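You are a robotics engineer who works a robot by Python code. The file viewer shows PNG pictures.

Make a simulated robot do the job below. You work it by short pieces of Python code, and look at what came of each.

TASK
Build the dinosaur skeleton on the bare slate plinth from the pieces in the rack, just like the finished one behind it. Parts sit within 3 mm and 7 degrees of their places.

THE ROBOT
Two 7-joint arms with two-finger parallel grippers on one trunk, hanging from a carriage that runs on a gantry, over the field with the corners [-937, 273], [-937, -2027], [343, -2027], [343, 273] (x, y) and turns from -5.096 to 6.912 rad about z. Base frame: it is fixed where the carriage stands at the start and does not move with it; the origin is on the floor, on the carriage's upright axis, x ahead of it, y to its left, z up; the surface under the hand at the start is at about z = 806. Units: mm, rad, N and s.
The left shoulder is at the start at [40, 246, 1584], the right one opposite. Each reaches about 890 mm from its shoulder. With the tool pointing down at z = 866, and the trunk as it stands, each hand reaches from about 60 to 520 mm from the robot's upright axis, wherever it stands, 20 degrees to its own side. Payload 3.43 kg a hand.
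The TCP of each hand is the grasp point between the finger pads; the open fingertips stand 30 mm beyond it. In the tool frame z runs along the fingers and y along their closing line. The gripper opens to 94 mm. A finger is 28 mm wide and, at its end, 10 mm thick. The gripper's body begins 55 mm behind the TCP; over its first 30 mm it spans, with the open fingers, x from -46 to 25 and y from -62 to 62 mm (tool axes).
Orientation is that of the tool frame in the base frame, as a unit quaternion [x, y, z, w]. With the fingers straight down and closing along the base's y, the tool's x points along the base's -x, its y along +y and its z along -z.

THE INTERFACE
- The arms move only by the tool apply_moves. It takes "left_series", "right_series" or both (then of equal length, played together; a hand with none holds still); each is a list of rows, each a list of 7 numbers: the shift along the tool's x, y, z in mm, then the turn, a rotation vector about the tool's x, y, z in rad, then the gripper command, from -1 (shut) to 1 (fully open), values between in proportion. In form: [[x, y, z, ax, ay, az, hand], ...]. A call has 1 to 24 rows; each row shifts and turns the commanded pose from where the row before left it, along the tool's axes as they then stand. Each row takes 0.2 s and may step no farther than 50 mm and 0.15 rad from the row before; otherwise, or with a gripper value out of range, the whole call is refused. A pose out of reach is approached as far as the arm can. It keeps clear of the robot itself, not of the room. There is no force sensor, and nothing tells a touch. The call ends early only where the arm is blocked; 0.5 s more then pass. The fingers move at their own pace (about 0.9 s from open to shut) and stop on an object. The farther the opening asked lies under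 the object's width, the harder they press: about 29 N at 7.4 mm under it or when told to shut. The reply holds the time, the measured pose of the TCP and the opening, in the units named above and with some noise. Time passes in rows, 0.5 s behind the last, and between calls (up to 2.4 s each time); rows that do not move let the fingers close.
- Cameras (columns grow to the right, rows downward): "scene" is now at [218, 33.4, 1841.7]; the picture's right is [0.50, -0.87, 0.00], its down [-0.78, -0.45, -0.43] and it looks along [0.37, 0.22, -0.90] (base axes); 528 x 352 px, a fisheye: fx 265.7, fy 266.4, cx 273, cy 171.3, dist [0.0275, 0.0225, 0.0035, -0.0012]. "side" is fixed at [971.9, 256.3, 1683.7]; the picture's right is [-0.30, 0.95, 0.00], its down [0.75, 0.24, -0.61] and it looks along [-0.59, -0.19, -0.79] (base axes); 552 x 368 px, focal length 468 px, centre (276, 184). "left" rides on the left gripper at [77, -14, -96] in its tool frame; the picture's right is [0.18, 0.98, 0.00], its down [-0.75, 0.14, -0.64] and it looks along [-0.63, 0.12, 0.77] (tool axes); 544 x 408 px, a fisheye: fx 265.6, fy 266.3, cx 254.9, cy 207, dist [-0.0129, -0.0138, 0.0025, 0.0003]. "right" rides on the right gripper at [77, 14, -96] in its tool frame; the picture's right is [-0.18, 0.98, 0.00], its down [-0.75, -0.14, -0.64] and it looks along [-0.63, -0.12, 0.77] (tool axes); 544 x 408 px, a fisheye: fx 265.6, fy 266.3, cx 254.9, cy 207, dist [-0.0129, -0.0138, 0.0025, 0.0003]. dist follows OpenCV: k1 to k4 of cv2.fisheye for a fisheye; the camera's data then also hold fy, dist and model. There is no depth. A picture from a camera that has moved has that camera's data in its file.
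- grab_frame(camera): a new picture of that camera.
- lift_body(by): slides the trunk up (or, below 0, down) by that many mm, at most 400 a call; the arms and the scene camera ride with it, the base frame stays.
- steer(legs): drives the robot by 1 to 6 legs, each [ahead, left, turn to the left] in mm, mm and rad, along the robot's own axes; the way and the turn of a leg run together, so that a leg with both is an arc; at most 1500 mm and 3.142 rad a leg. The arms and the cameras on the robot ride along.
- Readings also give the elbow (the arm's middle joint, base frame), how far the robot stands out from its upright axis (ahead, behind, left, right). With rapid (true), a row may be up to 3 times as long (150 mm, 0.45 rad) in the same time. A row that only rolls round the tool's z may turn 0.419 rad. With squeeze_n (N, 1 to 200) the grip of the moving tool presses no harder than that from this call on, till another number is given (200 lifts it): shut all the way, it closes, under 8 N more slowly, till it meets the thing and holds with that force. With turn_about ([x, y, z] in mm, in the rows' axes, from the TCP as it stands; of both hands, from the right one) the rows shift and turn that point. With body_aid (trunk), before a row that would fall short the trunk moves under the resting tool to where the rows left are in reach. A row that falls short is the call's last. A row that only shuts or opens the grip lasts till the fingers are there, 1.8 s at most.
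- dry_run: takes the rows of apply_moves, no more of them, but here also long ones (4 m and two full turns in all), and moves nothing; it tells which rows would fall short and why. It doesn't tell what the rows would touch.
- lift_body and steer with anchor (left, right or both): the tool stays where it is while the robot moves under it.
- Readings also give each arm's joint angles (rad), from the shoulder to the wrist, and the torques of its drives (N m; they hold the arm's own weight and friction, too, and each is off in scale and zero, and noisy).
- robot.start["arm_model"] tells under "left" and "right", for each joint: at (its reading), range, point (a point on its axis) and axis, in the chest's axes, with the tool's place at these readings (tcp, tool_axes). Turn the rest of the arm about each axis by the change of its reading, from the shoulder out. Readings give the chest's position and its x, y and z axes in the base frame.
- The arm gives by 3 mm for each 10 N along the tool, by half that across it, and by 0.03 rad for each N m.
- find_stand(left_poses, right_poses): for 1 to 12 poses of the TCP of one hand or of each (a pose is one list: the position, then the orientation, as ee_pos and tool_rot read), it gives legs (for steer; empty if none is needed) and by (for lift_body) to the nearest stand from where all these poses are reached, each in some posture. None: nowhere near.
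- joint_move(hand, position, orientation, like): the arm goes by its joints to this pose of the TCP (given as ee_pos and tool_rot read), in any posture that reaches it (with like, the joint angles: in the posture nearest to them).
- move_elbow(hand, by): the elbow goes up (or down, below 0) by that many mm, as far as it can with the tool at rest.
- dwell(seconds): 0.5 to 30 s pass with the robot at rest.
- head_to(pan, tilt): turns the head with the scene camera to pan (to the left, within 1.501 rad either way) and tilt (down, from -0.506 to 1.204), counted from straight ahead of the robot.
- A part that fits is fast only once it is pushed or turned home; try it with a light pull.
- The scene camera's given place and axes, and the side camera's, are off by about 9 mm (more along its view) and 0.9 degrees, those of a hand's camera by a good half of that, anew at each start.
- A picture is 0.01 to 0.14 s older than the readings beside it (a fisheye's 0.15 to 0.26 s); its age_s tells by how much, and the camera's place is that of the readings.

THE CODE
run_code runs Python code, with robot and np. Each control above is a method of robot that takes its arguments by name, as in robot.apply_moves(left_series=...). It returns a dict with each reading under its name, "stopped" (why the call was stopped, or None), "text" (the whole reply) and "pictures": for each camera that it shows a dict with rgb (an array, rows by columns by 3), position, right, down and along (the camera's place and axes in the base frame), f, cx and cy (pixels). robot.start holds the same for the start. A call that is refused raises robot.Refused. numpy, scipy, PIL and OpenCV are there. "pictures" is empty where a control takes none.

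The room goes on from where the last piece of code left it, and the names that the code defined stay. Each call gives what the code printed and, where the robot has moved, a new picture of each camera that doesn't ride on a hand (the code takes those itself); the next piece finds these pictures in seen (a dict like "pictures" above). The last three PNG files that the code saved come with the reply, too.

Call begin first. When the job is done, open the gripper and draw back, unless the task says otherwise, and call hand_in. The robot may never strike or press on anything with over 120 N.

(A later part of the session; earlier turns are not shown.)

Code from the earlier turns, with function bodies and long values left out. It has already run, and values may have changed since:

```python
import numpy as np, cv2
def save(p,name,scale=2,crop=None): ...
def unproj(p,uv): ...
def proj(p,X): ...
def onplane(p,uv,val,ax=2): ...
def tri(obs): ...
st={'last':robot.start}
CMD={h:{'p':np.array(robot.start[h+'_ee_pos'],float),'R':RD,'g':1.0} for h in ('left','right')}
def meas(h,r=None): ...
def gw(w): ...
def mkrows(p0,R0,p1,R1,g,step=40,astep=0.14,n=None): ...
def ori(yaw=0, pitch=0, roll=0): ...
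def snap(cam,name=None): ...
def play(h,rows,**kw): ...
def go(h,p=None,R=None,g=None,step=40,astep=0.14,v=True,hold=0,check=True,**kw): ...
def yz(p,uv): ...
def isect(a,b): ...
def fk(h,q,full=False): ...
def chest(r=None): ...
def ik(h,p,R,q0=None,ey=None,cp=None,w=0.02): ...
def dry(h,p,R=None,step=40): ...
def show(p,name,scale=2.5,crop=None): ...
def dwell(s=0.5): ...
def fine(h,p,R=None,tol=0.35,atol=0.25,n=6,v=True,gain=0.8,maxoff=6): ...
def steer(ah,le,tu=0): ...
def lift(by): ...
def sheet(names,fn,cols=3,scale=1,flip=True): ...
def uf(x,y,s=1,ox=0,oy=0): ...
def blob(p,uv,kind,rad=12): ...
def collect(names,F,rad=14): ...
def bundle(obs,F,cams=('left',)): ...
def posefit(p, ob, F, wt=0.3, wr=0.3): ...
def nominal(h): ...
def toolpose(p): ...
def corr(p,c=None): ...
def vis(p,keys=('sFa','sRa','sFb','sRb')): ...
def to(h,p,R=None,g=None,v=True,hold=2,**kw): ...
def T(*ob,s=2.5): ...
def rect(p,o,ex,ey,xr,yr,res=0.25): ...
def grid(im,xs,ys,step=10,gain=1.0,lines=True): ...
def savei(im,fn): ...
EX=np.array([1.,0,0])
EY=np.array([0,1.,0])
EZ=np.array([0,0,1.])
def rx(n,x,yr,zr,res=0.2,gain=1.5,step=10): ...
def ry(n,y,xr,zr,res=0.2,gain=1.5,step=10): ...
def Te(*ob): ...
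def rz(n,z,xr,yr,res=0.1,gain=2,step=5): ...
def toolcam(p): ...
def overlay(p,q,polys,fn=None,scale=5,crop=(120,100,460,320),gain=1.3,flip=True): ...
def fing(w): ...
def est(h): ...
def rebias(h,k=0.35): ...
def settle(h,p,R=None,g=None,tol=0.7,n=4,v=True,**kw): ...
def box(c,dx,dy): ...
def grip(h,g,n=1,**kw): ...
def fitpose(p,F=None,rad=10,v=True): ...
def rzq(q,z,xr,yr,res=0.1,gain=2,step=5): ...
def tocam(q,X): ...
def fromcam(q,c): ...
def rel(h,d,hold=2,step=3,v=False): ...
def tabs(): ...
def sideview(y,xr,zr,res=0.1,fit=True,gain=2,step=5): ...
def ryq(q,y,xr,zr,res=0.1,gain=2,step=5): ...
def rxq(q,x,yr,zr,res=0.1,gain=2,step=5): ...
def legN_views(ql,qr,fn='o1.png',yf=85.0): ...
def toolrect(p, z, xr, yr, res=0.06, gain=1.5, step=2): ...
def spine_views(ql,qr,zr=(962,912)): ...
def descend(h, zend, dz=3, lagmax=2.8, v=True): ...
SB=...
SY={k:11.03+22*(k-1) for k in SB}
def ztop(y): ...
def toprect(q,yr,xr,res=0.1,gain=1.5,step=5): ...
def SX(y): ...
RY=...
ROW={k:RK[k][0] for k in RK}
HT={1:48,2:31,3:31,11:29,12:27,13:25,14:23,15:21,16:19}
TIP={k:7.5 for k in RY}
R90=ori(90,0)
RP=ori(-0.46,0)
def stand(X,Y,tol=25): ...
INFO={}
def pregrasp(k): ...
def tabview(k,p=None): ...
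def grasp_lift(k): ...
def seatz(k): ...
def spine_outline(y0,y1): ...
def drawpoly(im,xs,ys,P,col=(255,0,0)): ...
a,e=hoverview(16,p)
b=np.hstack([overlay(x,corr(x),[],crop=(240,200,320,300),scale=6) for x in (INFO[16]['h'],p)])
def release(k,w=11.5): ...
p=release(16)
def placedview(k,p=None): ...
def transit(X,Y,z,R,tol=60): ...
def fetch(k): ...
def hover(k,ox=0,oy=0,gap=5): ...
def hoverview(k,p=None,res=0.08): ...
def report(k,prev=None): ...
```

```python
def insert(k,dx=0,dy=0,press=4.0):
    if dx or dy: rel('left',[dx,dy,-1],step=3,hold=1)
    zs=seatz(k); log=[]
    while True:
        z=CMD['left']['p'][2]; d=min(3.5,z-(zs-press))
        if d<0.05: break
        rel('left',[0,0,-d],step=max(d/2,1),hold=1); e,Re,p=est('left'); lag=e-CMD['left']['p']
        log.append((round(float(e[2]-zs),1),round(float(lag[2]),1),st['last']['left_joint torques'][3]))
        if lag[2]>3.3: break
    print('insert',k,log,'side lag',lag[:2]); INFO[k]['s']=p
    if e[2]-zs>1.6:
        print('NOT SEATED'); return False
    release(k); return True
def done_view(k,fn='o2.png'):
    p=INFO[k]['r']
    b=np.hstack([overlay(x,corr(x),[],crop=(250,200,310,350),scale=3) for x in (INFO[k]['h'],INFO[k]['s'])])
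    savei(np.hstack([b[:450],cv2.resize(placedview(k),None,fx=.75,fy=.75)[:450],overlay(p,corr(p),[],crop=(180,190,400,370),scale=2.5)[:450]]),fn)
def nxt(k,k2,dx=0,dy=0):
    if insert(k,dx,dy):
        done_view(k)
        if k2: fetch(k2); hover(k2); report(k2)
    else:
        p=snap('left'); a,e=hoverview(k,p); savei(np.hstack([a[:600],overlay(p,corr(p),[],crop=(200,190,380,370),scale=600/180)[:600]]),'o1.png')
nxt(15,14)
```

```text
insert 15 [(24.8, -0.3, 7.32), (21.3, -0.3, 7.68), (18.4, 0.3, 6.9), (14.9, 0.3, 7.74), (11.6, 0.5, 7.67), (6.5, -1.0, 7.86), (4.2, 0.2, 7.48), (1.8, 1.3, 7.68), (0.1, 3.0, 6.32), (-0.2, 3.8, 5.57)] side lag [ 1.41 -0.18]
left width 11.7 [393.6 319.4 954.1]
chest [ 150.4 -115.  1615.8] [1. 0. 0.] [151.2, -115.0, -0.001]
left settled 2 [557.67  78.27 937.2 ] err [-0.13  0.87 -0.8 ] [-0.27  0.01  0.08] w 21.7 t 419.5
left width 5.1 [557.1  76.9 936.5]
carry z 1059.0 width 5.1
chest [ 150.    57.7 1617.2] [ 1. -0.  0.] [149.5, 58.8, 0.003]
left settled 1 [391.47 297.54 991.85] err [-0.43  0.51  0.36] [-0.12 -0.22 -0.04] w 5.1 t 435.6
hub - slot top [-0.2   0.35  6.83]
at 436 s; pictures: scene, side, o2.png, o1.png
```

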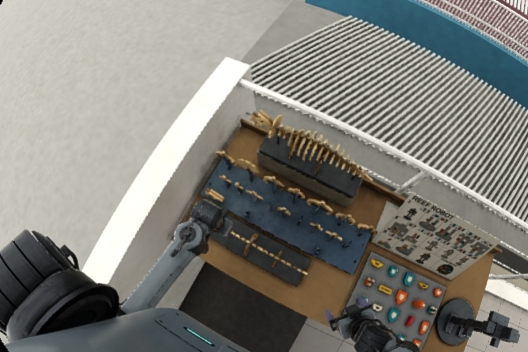

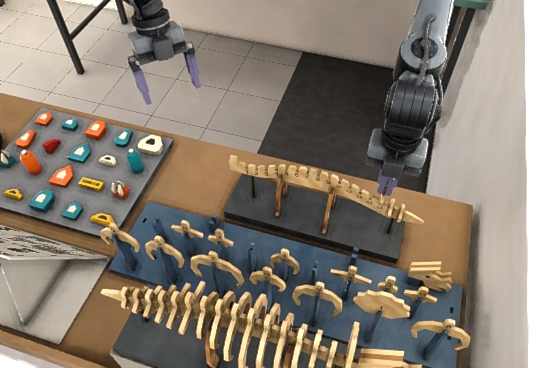

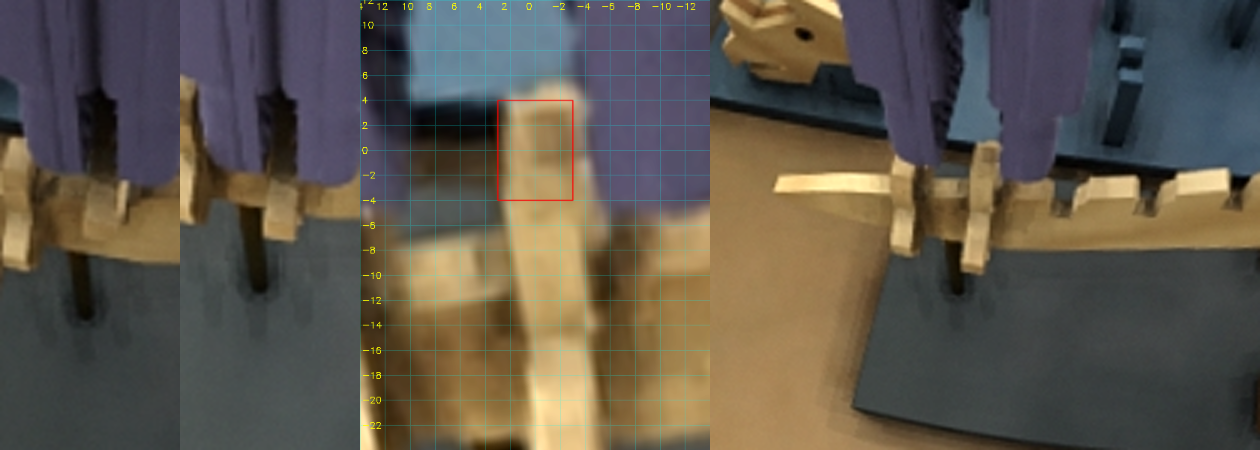

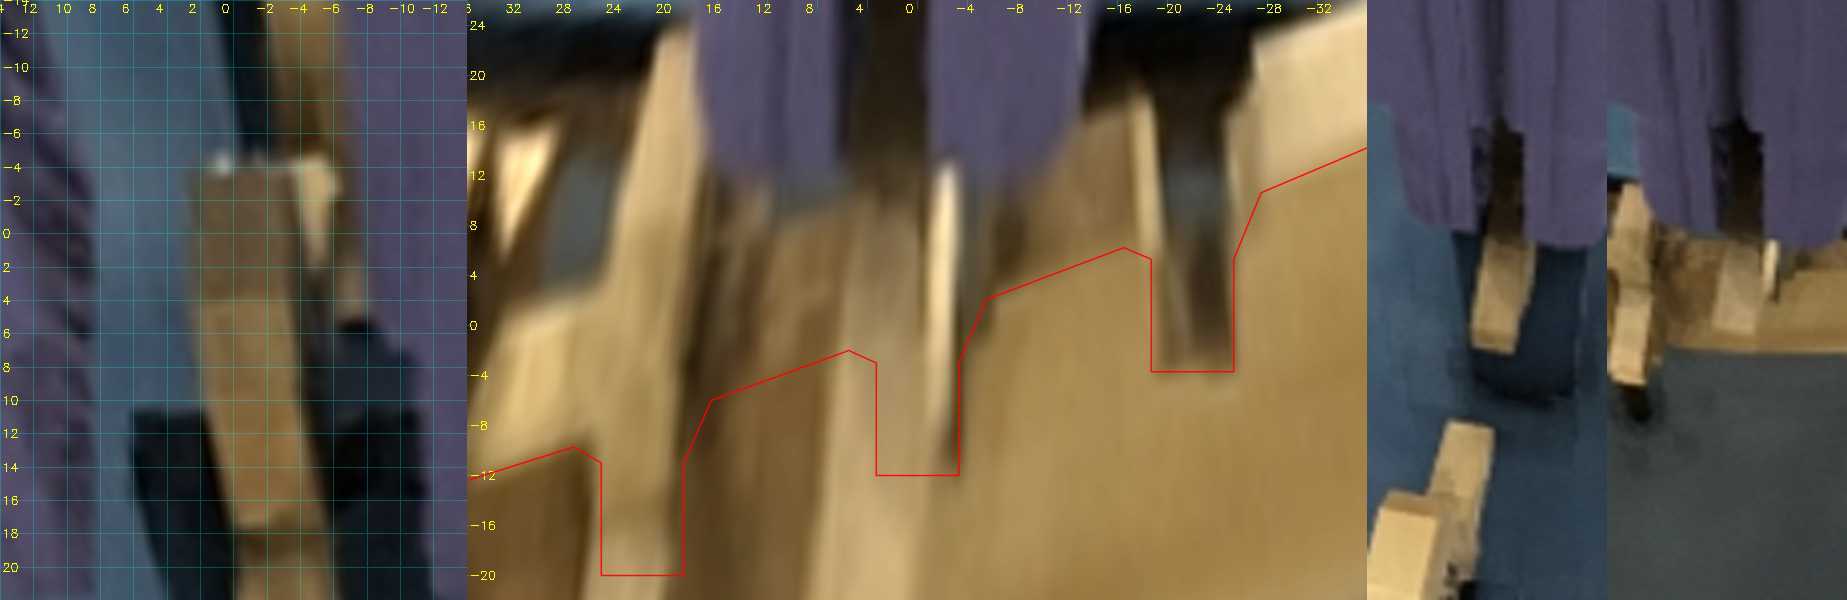

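```python
nxt(14,13,0,-0.2)
```

```text
insert 14 [(25.1, 0.9, 8.12), (21.6, 1.0, 7.56), (17.7, 0.5, 7.47), (15.7, 2.0, 7.35), (11.6, 1.4, 7.51), (7.6, 0.9, 7.35), (5.4, 2.2, 7.88), (1.6, 2.0, 7.65), (-0.6, 3.3, 7.04), (-0.7, 3.3, 5.84)] side lag [-1.   -0.62]
left width 11.9 [391.5 296.9 963.7]
left settled 0 [558.02 401.77 937.44] err [ 0.22  0.37 -0.56] [-0.04 -0.15  0.3 ] w 22.0 t 453.4
left width 5.0 [557.9 401.  937.7]
carry z 1059.0 width 5.0
left settled 1 [ 392.4   275.03 1000.62] err [0.67 0.   0.43] [-0.09 -0.1   0.14] w 5.0 t 465.9
hub - slot top [ 0.69 -0.07  7.07]
at 466 s; pictures: scene, side, o2.png, o1.png
```

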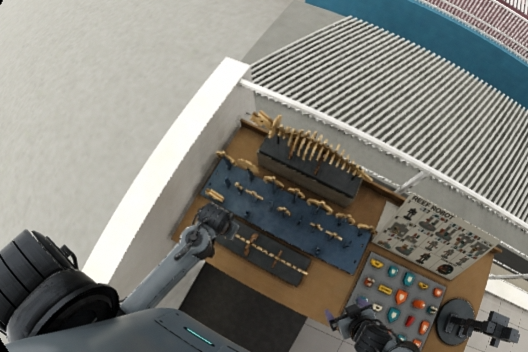

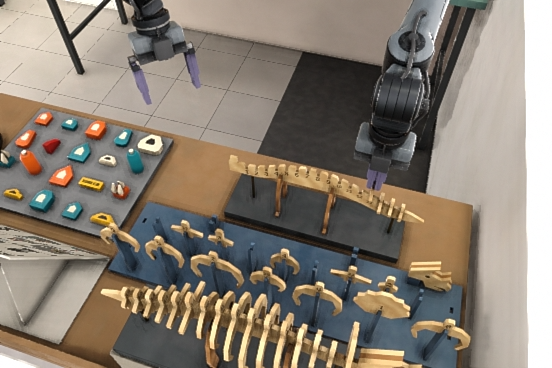

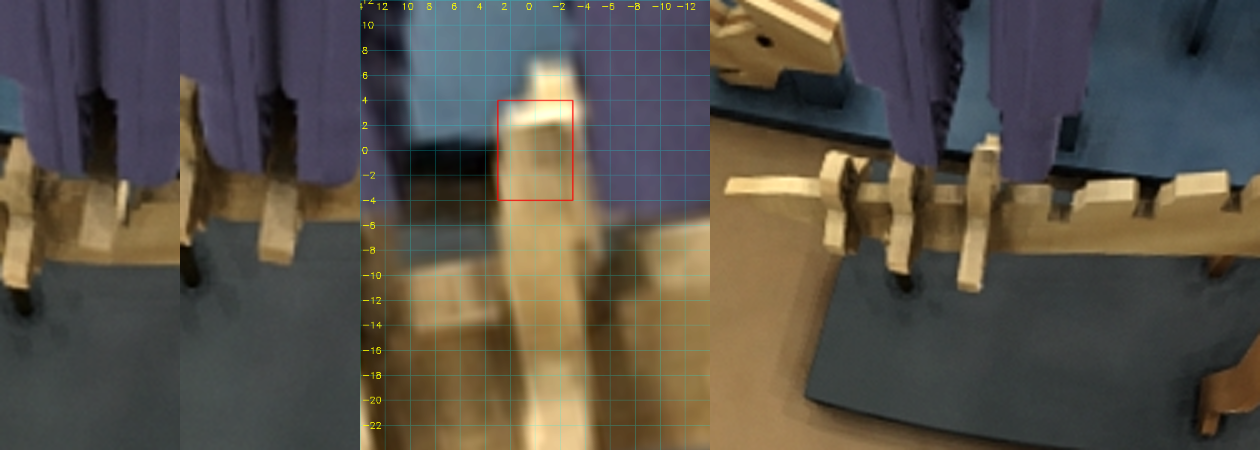

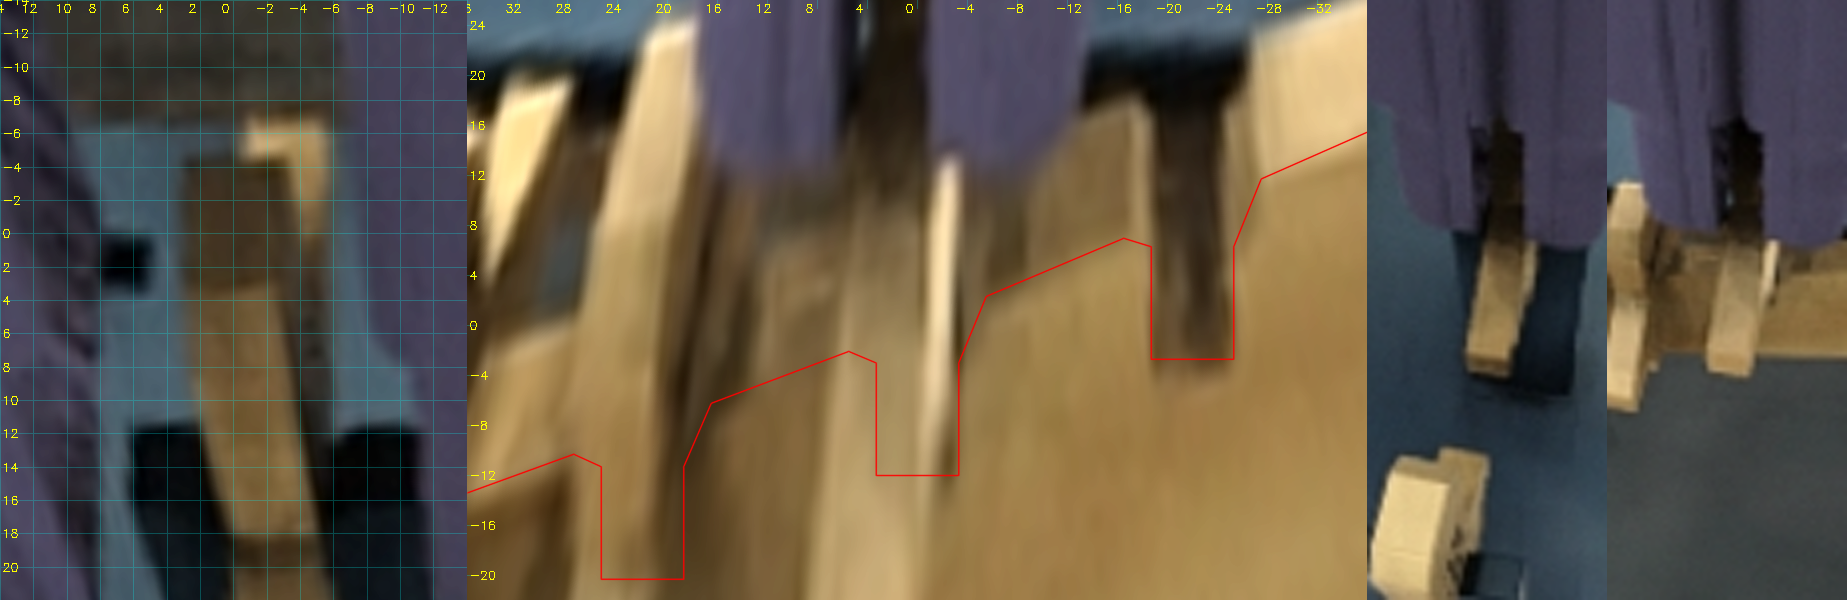

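```python
nxt(13,12,-0.5,0)
```

```text
insert 13 [(24.6, 0.3, 8.38), (20.8, -0.0, 7.68), (17.4, 0.1, 7.9), (13.9, 0.0, 7.78), (11.3, 0.9, 8.08), (7.2, 0.3, 8.0), (4.7, 1.3, 7.65), (0.7, 0.9, 7.11), (1.1, 4.8, 5.35)] side lag [-0.14  0.6 ]
left width 11.7 [392.3 275.7 972.7]
chest [ 148.8 -243.  1616.4] [1. 0. 0.] [148.5, -243.2, -0.004]
left settled 1 [557.06 -56.96 937.97] err [-0.74  0.34 -0.03] [0.05 0.13 0.16] w 21.9 t 488.7
left width 4.9 [556.8 -56.8 938.1]
carry z 1059.0 width 4.9
chest [ 149.5   19.5 1617.1] [1. 0. 0.] [147.3, 20.9, -0.001]
left settled 0 [ 391.48  253.15 1010.33] err [-0.07  0.12  0.3 ] [ 0.2   0.23 -0.04] w 4.9 t 504.1
hub - slot top [-0.26  0.29  7.03]
at 504 s; pictures: scene, side, o2.png, o1.png
```

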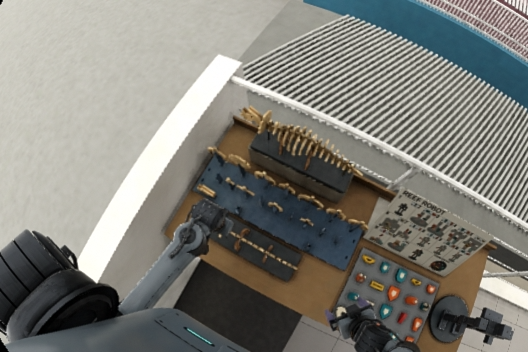

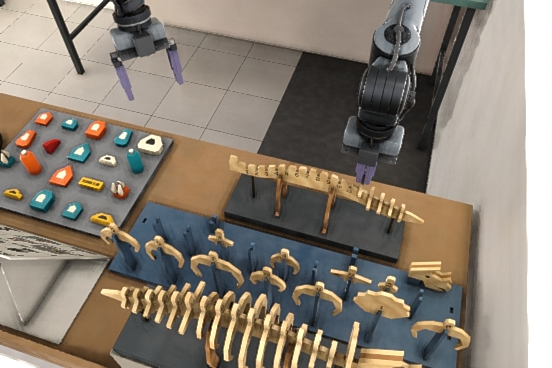

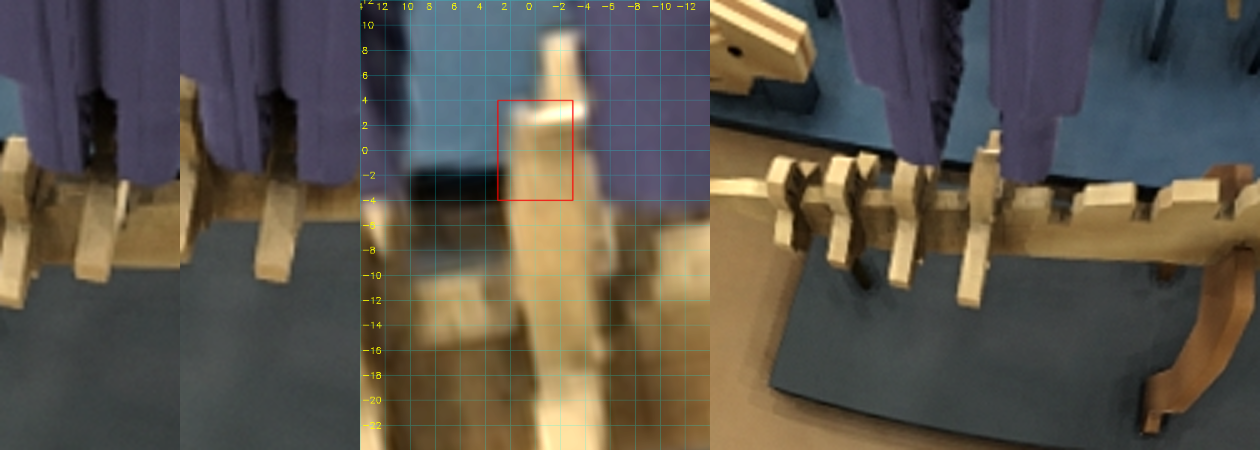

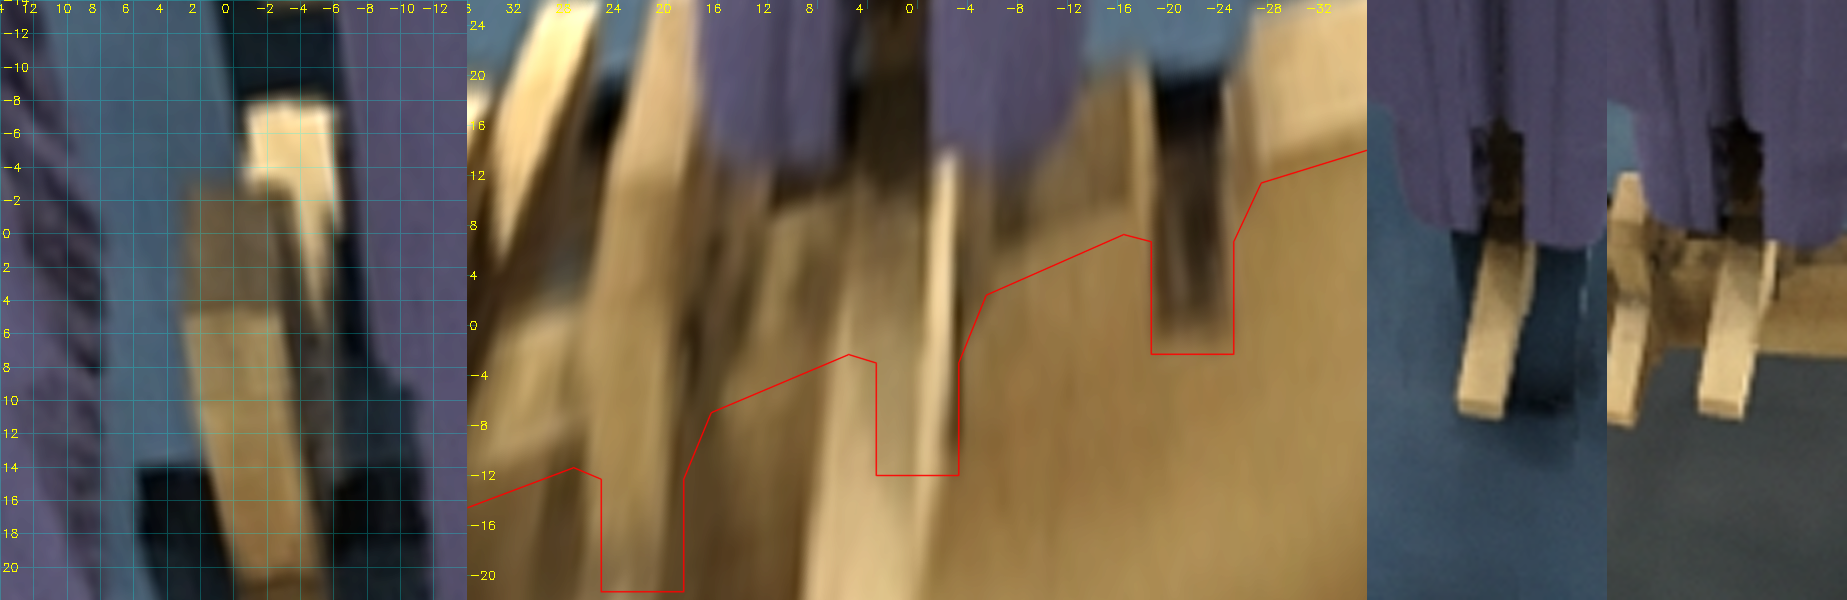

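```python
def adjust(k,dx,dy):
    rel('left',[dx,dy,0],step=3,hold=2); INFO[k]['h']=snap('left'); a,e=hoverview(k,INFO[k]['h']); print(e); savei(a,'o1.png')
adjust(12,2.0,0)
```

```text
[0.78 0.71 5.92]
at 505 s; pictures: scene, side, o1.png
```

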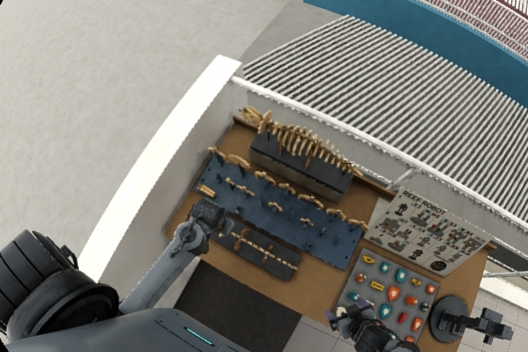

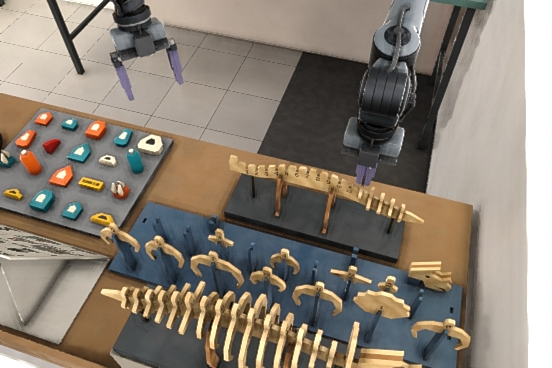

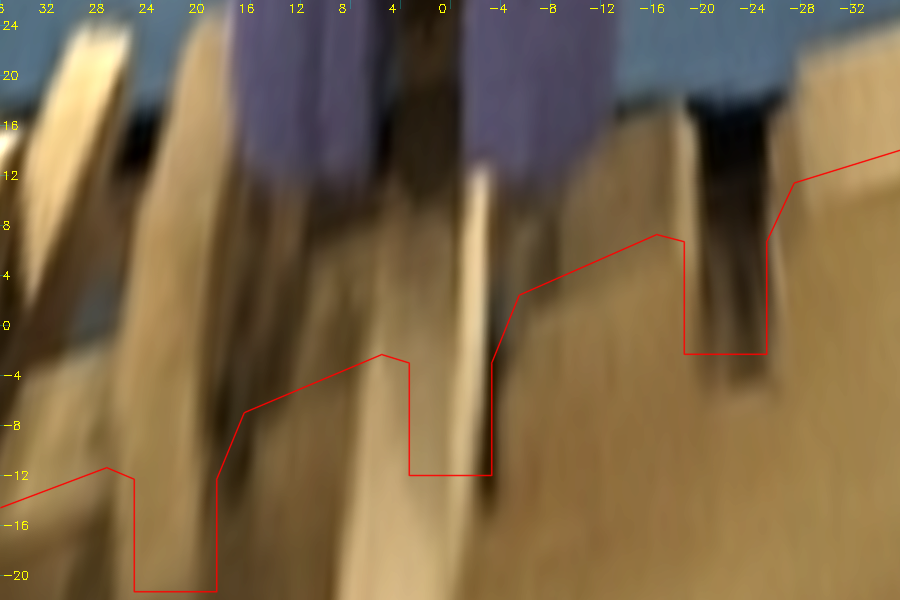

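```python
nxt(12,11,0,-0.6)
```

```text
insert 12 [(23.5, -0.9, 8.33), (20.2, -0.7, 7.71), (17.4, -0.1, 8.18), (12.9, -1.0, 7.8), (10.4, 0.0, 7.71), (6.5, -0.4, 8.06), (3.3, -0.1, 7.29), (0.3, 0.4, 6.66), (0.2, 3.8, 4.67)] side lag [0.12 0.65]
left width 12.0 [392.4 253.6 981.7]
chest [ 151.    81.2 1616.7] [1. 0. 0.] [149.3, 81.8, 0.001]
left settled 1 [557.37 274.6  938.1 ] err [-0.43  0.6   0.1 ] [-0.12  0.05  0.33] w 21.7 t 526.1
left width 4.9 [558.5 275.1 938. ]
carry z 1059.0 width 4.9
chest [ 150.9    0.4 1614.9] [1. 0. 0.] [154.1, -1.8, 0.001]
left settled 2 [ 391.47  231.46 1018.37] err [ 0.09  0.43 -0.95] [-0.06 -0.24  0.06] w 4.9 t 542.1
hub - slot top [0.3  0.34 5.38]
at 542 s; pictures: scene, side, o2.png, o1.png
```

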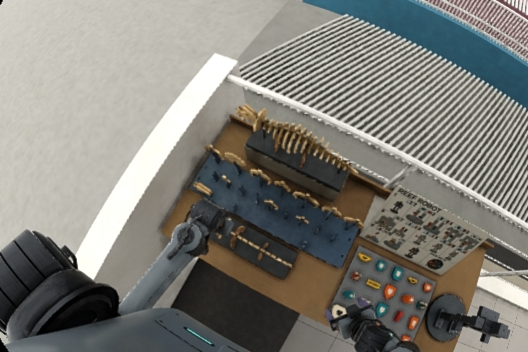

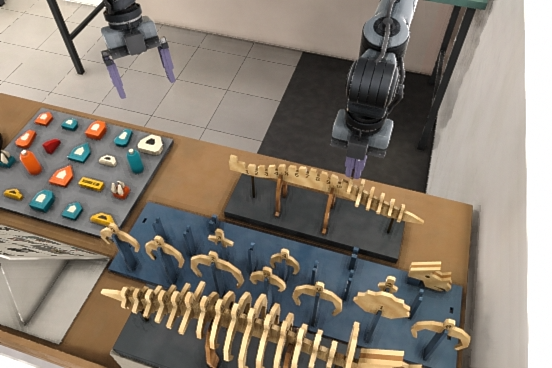

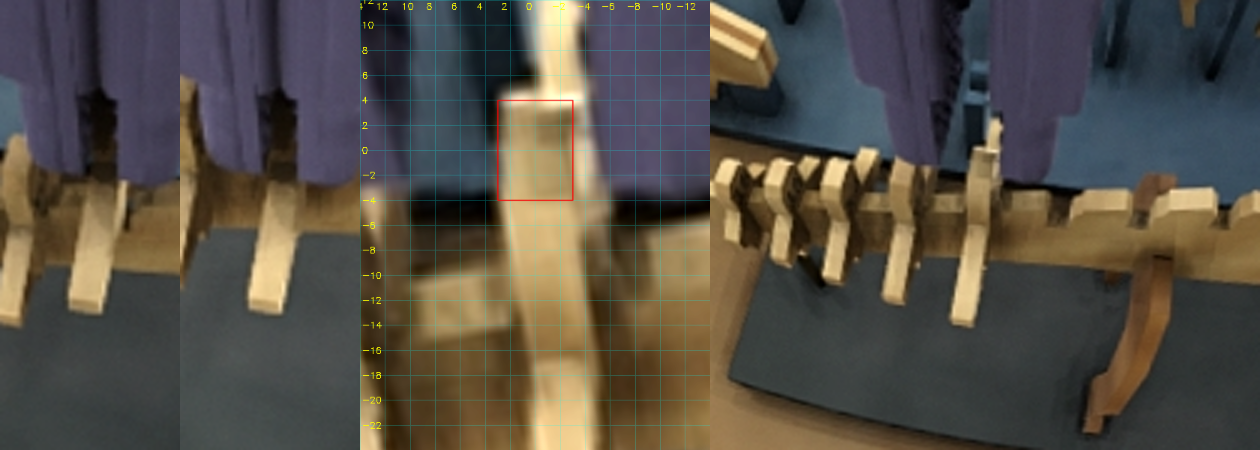

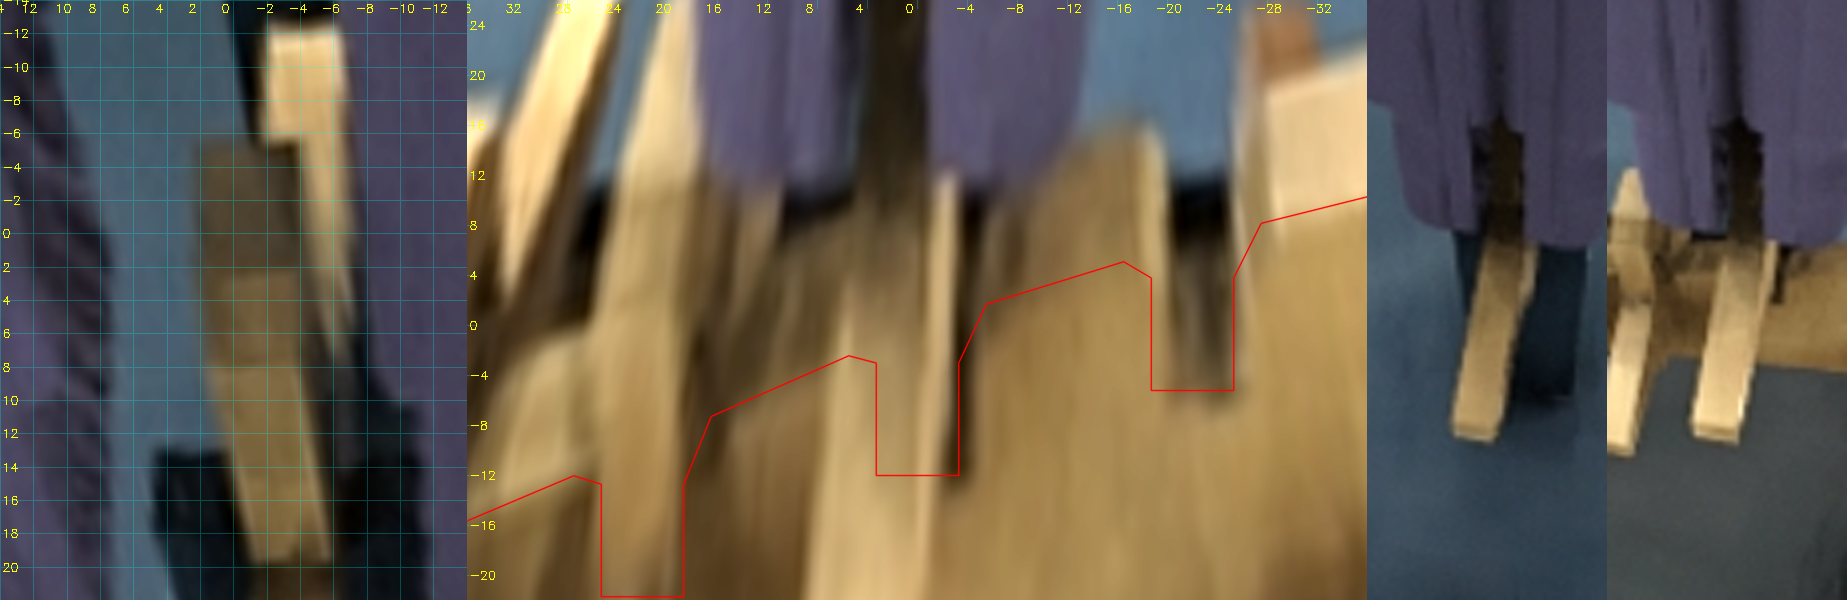

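```python
nxt(11,10,-1.3,-0.7)
```

```text
insert 11 [(24.3, 0.8, 7.84), (19.8, -0.1, 8.01), (17.2, 0.8, 8.01), (15.0, 2.1, 8.16), (10.5, 1.1, 8.47), (6.9, 1.0, 7.63), (2.9, 0.5, 8.27), (-0.4, 0.7, 7.57), (-1.3, 2.7, 6.69)] side lag [0.52 0.49]
left width 11.9 [391.1 231.4 990.4]
chest [ 174.1  -55.2 1616.5] [1. 0. 0.] [172.2, -52.9, 0.001]
left settled 2 [628.05 134.03 987.39] err [ 0.25  0.13 -0.81] [ 0.04  0.15 -0.18] w 21.9 t 563.7
left width 4.7 [628.2 134.  987.5]
carry z 1082.0 width 4.7
chest [ 149.6  -20.7 1616.6] [ 1. -0.  0.] [150.7, -25.7, -0.001]
left settled 2 [ 391.4   209.43 1026.  ] err [0.19 0.4  0.94] [-0.27 -0.21  0.15] w 4.7 t 579.4
hub - slot top [0.36 0.12 6.84]
at 579 s; pictures: scene, side, o2.png, o1.png
```

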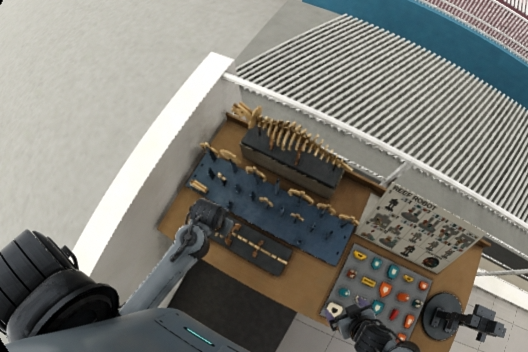

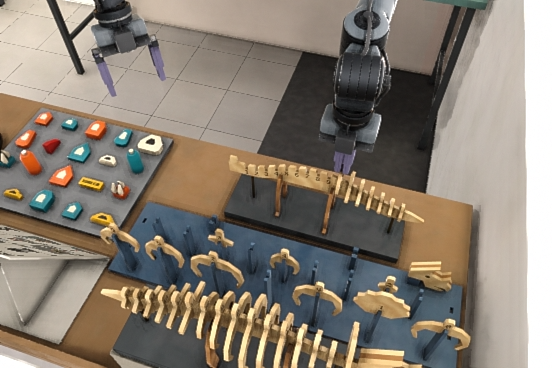

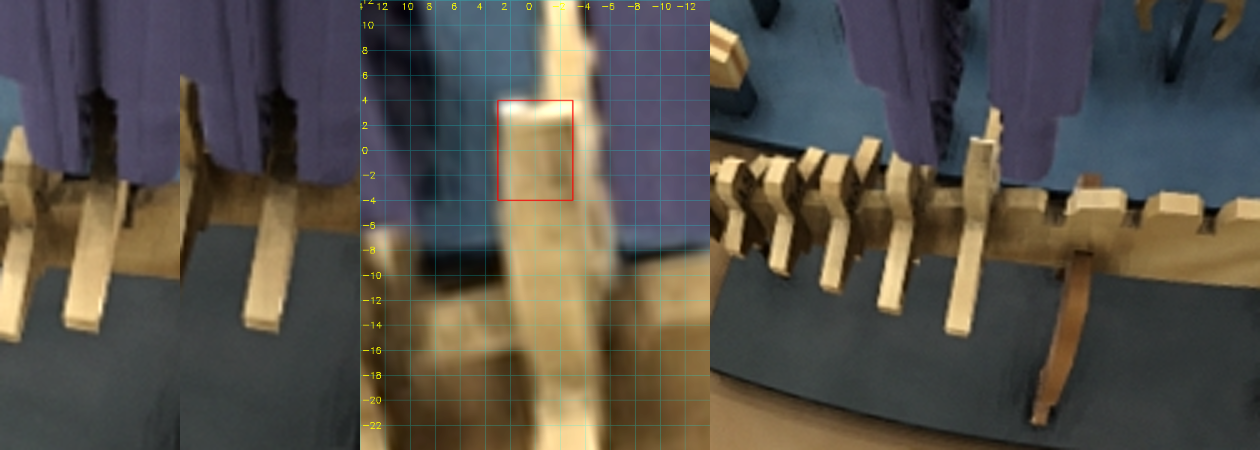

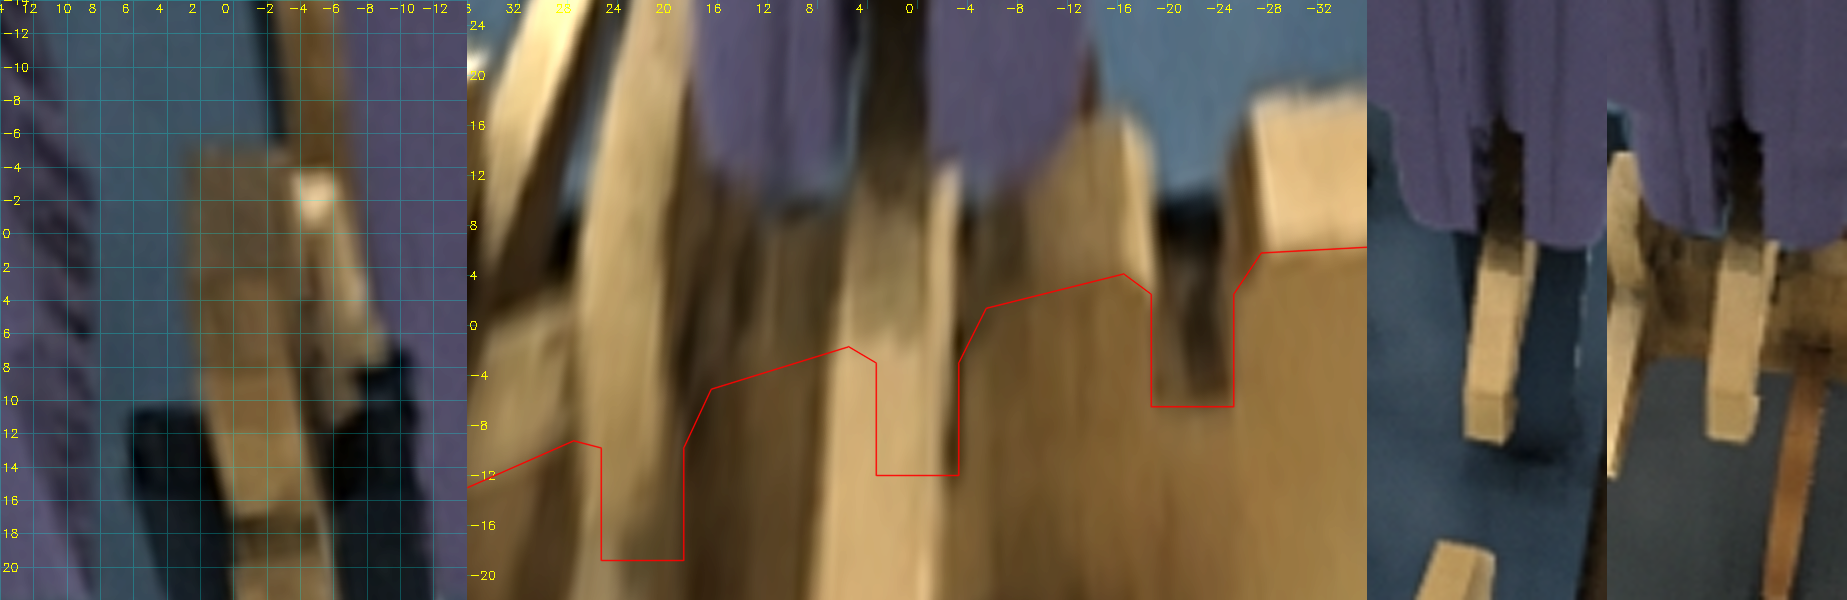

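```python
nxt(10,9,-0.6,0)
```

```text
insert 10 [(24.2, 0.4, 8.32), (20.8, 0.5, 7.72), (18.3, 1.5, 8.09), (13.8, 0.5, 8.19), (12.1, 2.3, 8.31), (7.1, 0.8, 8.34), (5.1, 2.3, 7.43), (0.4, 1.1, 8.0), (-1.5, 2.5, 6.59)] side lag [-0.47  0.76]
left width 11.9 [390.9 210.5 996.1]
chest [ 175.6 -337.9 1616.7] [1. 0. 0.] [176.1, -340.8, -0.001]
left settled 1 [ 628.27 -161.56  988.57] err [ 0.47 -0.76  0.37] [-0.03  0.07 -0.2 ] w 22.2 t 602.3
left width 5.1 [ 629.2 -161.9  988.9]
carry z 1082.0 width 5.1
chest [ 148.8  -41.  1615. ] [ 1.   -0.01  0.  ] [147.7, -38.7, 0.006]
left settled 2 [ 390.46  187.38 1029.78] err [-0.57  0.35 -1.07] [ 0.1  -0.09 -0.13] w 5.1 t 619.8
hub - slot top [-0.42  0.4   4.25]
at 620 s; pictures: scene, side, o2.png, o1.png
```

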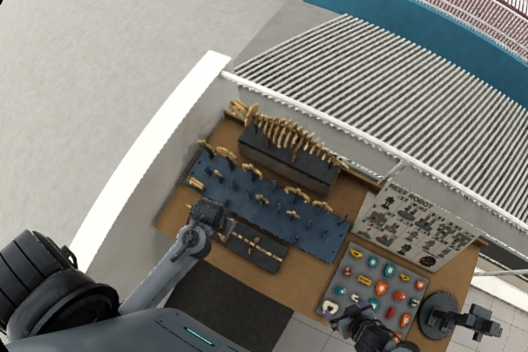

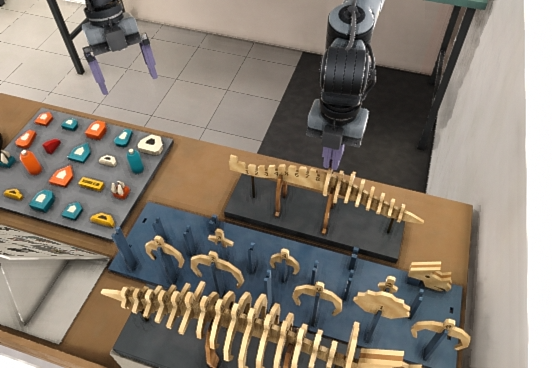

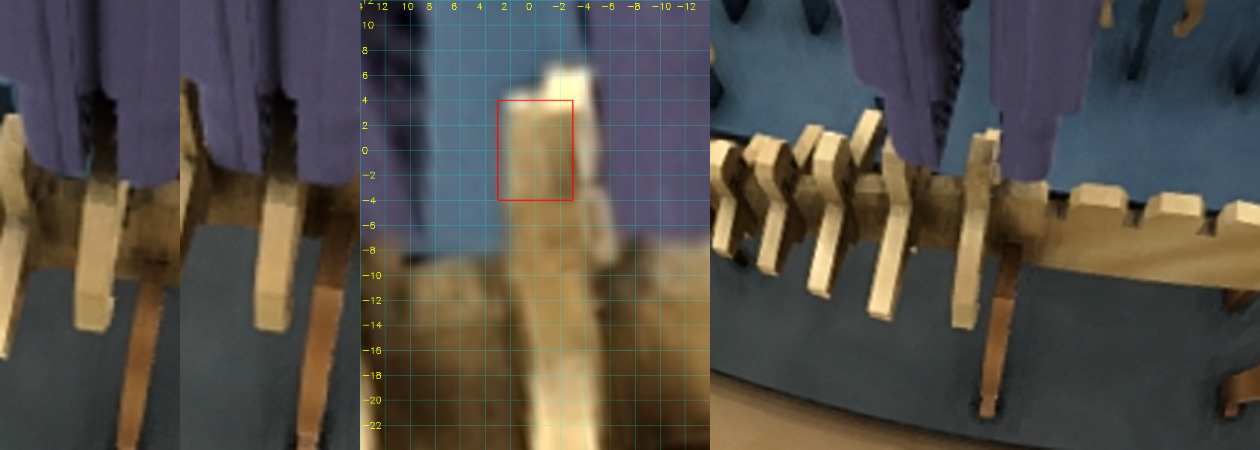

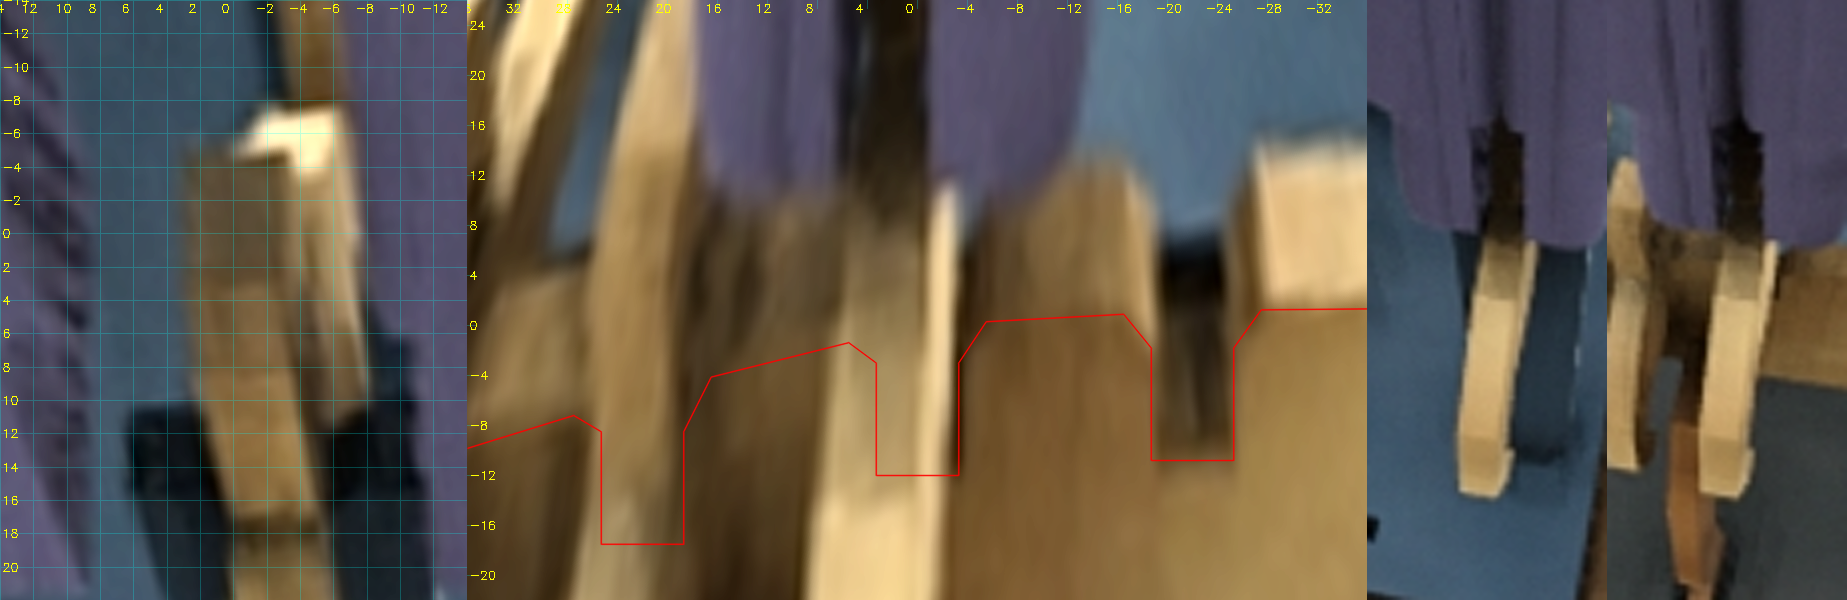

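```python
import functools
insert.__defaults__=(0,0,5.5)
nxt(9,2,-0.3,-0.1)
```

```text
insert 9 [(21.2, -1.1, 8.51), (19.0, 0.2, 8.32), (16.5, 1.2, 8.3), (13.1, 1.3, 8.12), (8.9, 0.5, 7.68), (4.8, 0.0, 8.07), (1.5, 0.2, 7.49), (-0.6, 1.6, 7.45), (-1.8, 3.7, 5.25)] side lag [-0.13  0.07]
left width 12.0 [ 389.9  186.8 1001.2]
chest [ 150.2  107.4 1617. ] [1. 0. 0.] [153.8, 107.5, 0.003]
left settled 0 [557.78 342.15 938.45] err [-0.02 -0.75  0.45] [0.09 0.17 0.14] w 21.8 t 639.8
left width 4.9 [557.8 342.  937.7]
carry z 1059.0 width 4.9
chest [ 151.5 -198.4 1615.8] [ 1. -0.  0.] [148.1, -200.0, 0.002]
left settled 2 [ 391.03   34.5  1000.69] err [ 1.23  1.47 -0.48] [-0.1   0.1   0.16] w 4.9 t 656.3
hub - slot top [1.02 1.23 5.84]
at 656 s; pictures: scene, side, o2.png, o1.png
```

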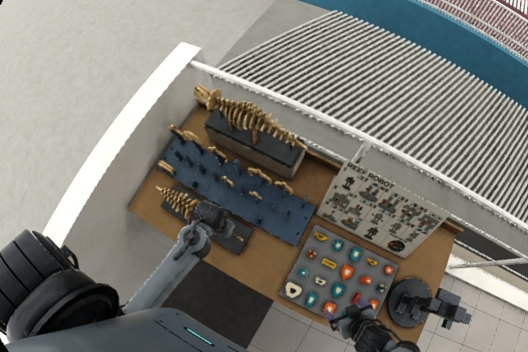

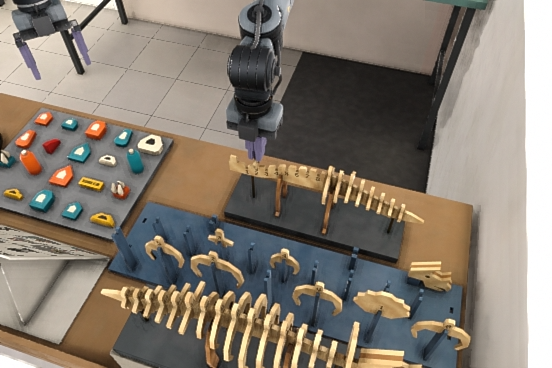

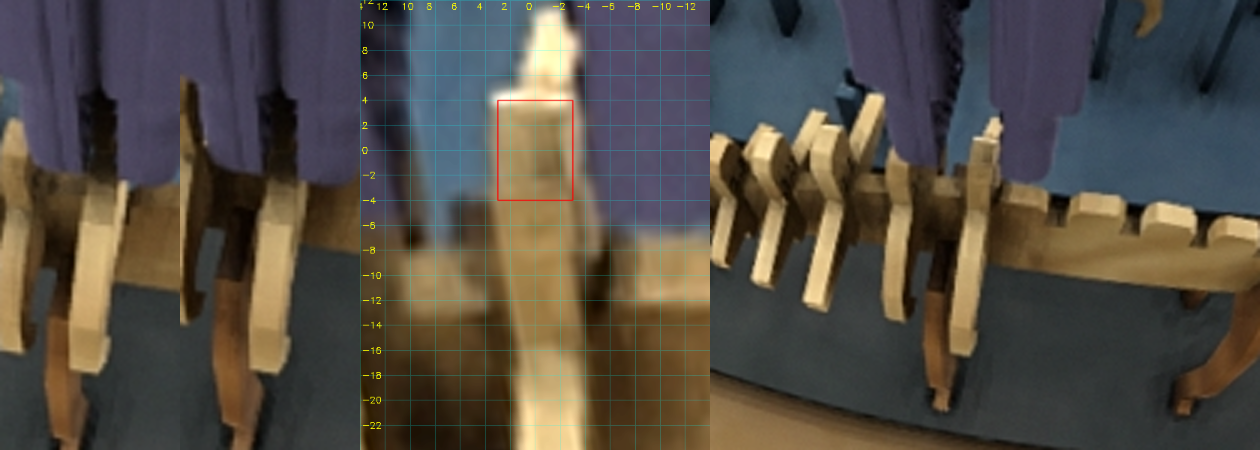

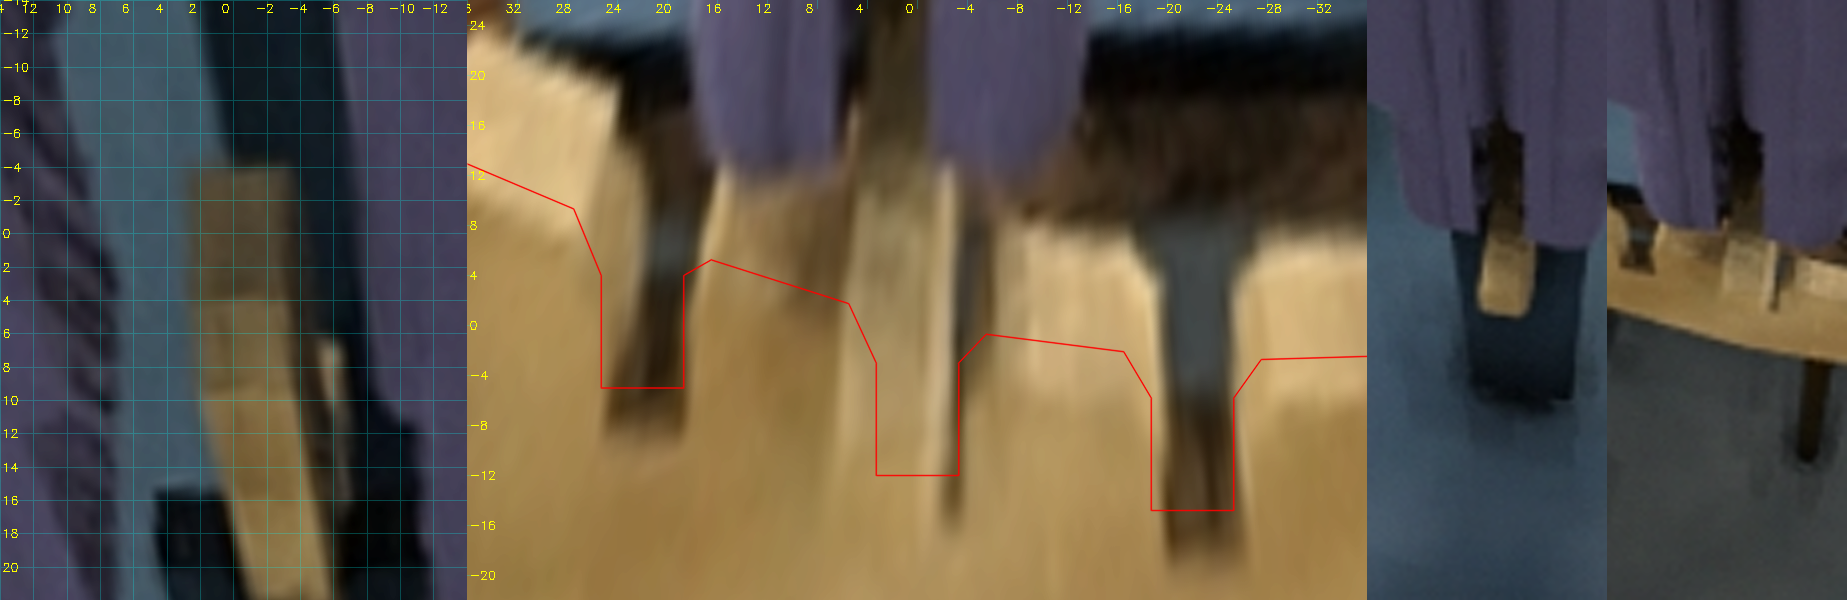

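```python
nxt(2,3,-1.1,-0.6)
```

```text
insert 2 [(22.5, -1.1, 8.03), (19.6, -0.6, 7.29), (16.3, -0.3, 8.32), (13.0, -0.1, 7.97), (9.7, 0.1, 7.34), (6.3, 0.2, 7.79), (3.0, 0.4, 7.54), (-1.5, -0.6, 7.5), (-2.1, 2.3, 6.54), (-2.1, 3.4, 5.03)] side lag [ 0.94 -0.37]
left width 11.8 [390.6  33.1 970.6]
left settled 2 [557.95  15.84 937.2 ] err [ 0.15  1.24 -0.8 ] [-0.02  0.15  0.04] w 21.8 t 676.4
left width 4.8 [558.4  16.1 936.8]
carry z 1059.0 width 4.8
left settled 1 [ 390.18   55.21 1007.15] err [ 0.21  0.18 -0.31] [-0.08  0.42 -0.16] w 4.8 t 688.7
hub - slot top [-0.18  0.08  6.41]
at 689 s; pictures: scene, side, o2.png, o1.png
```

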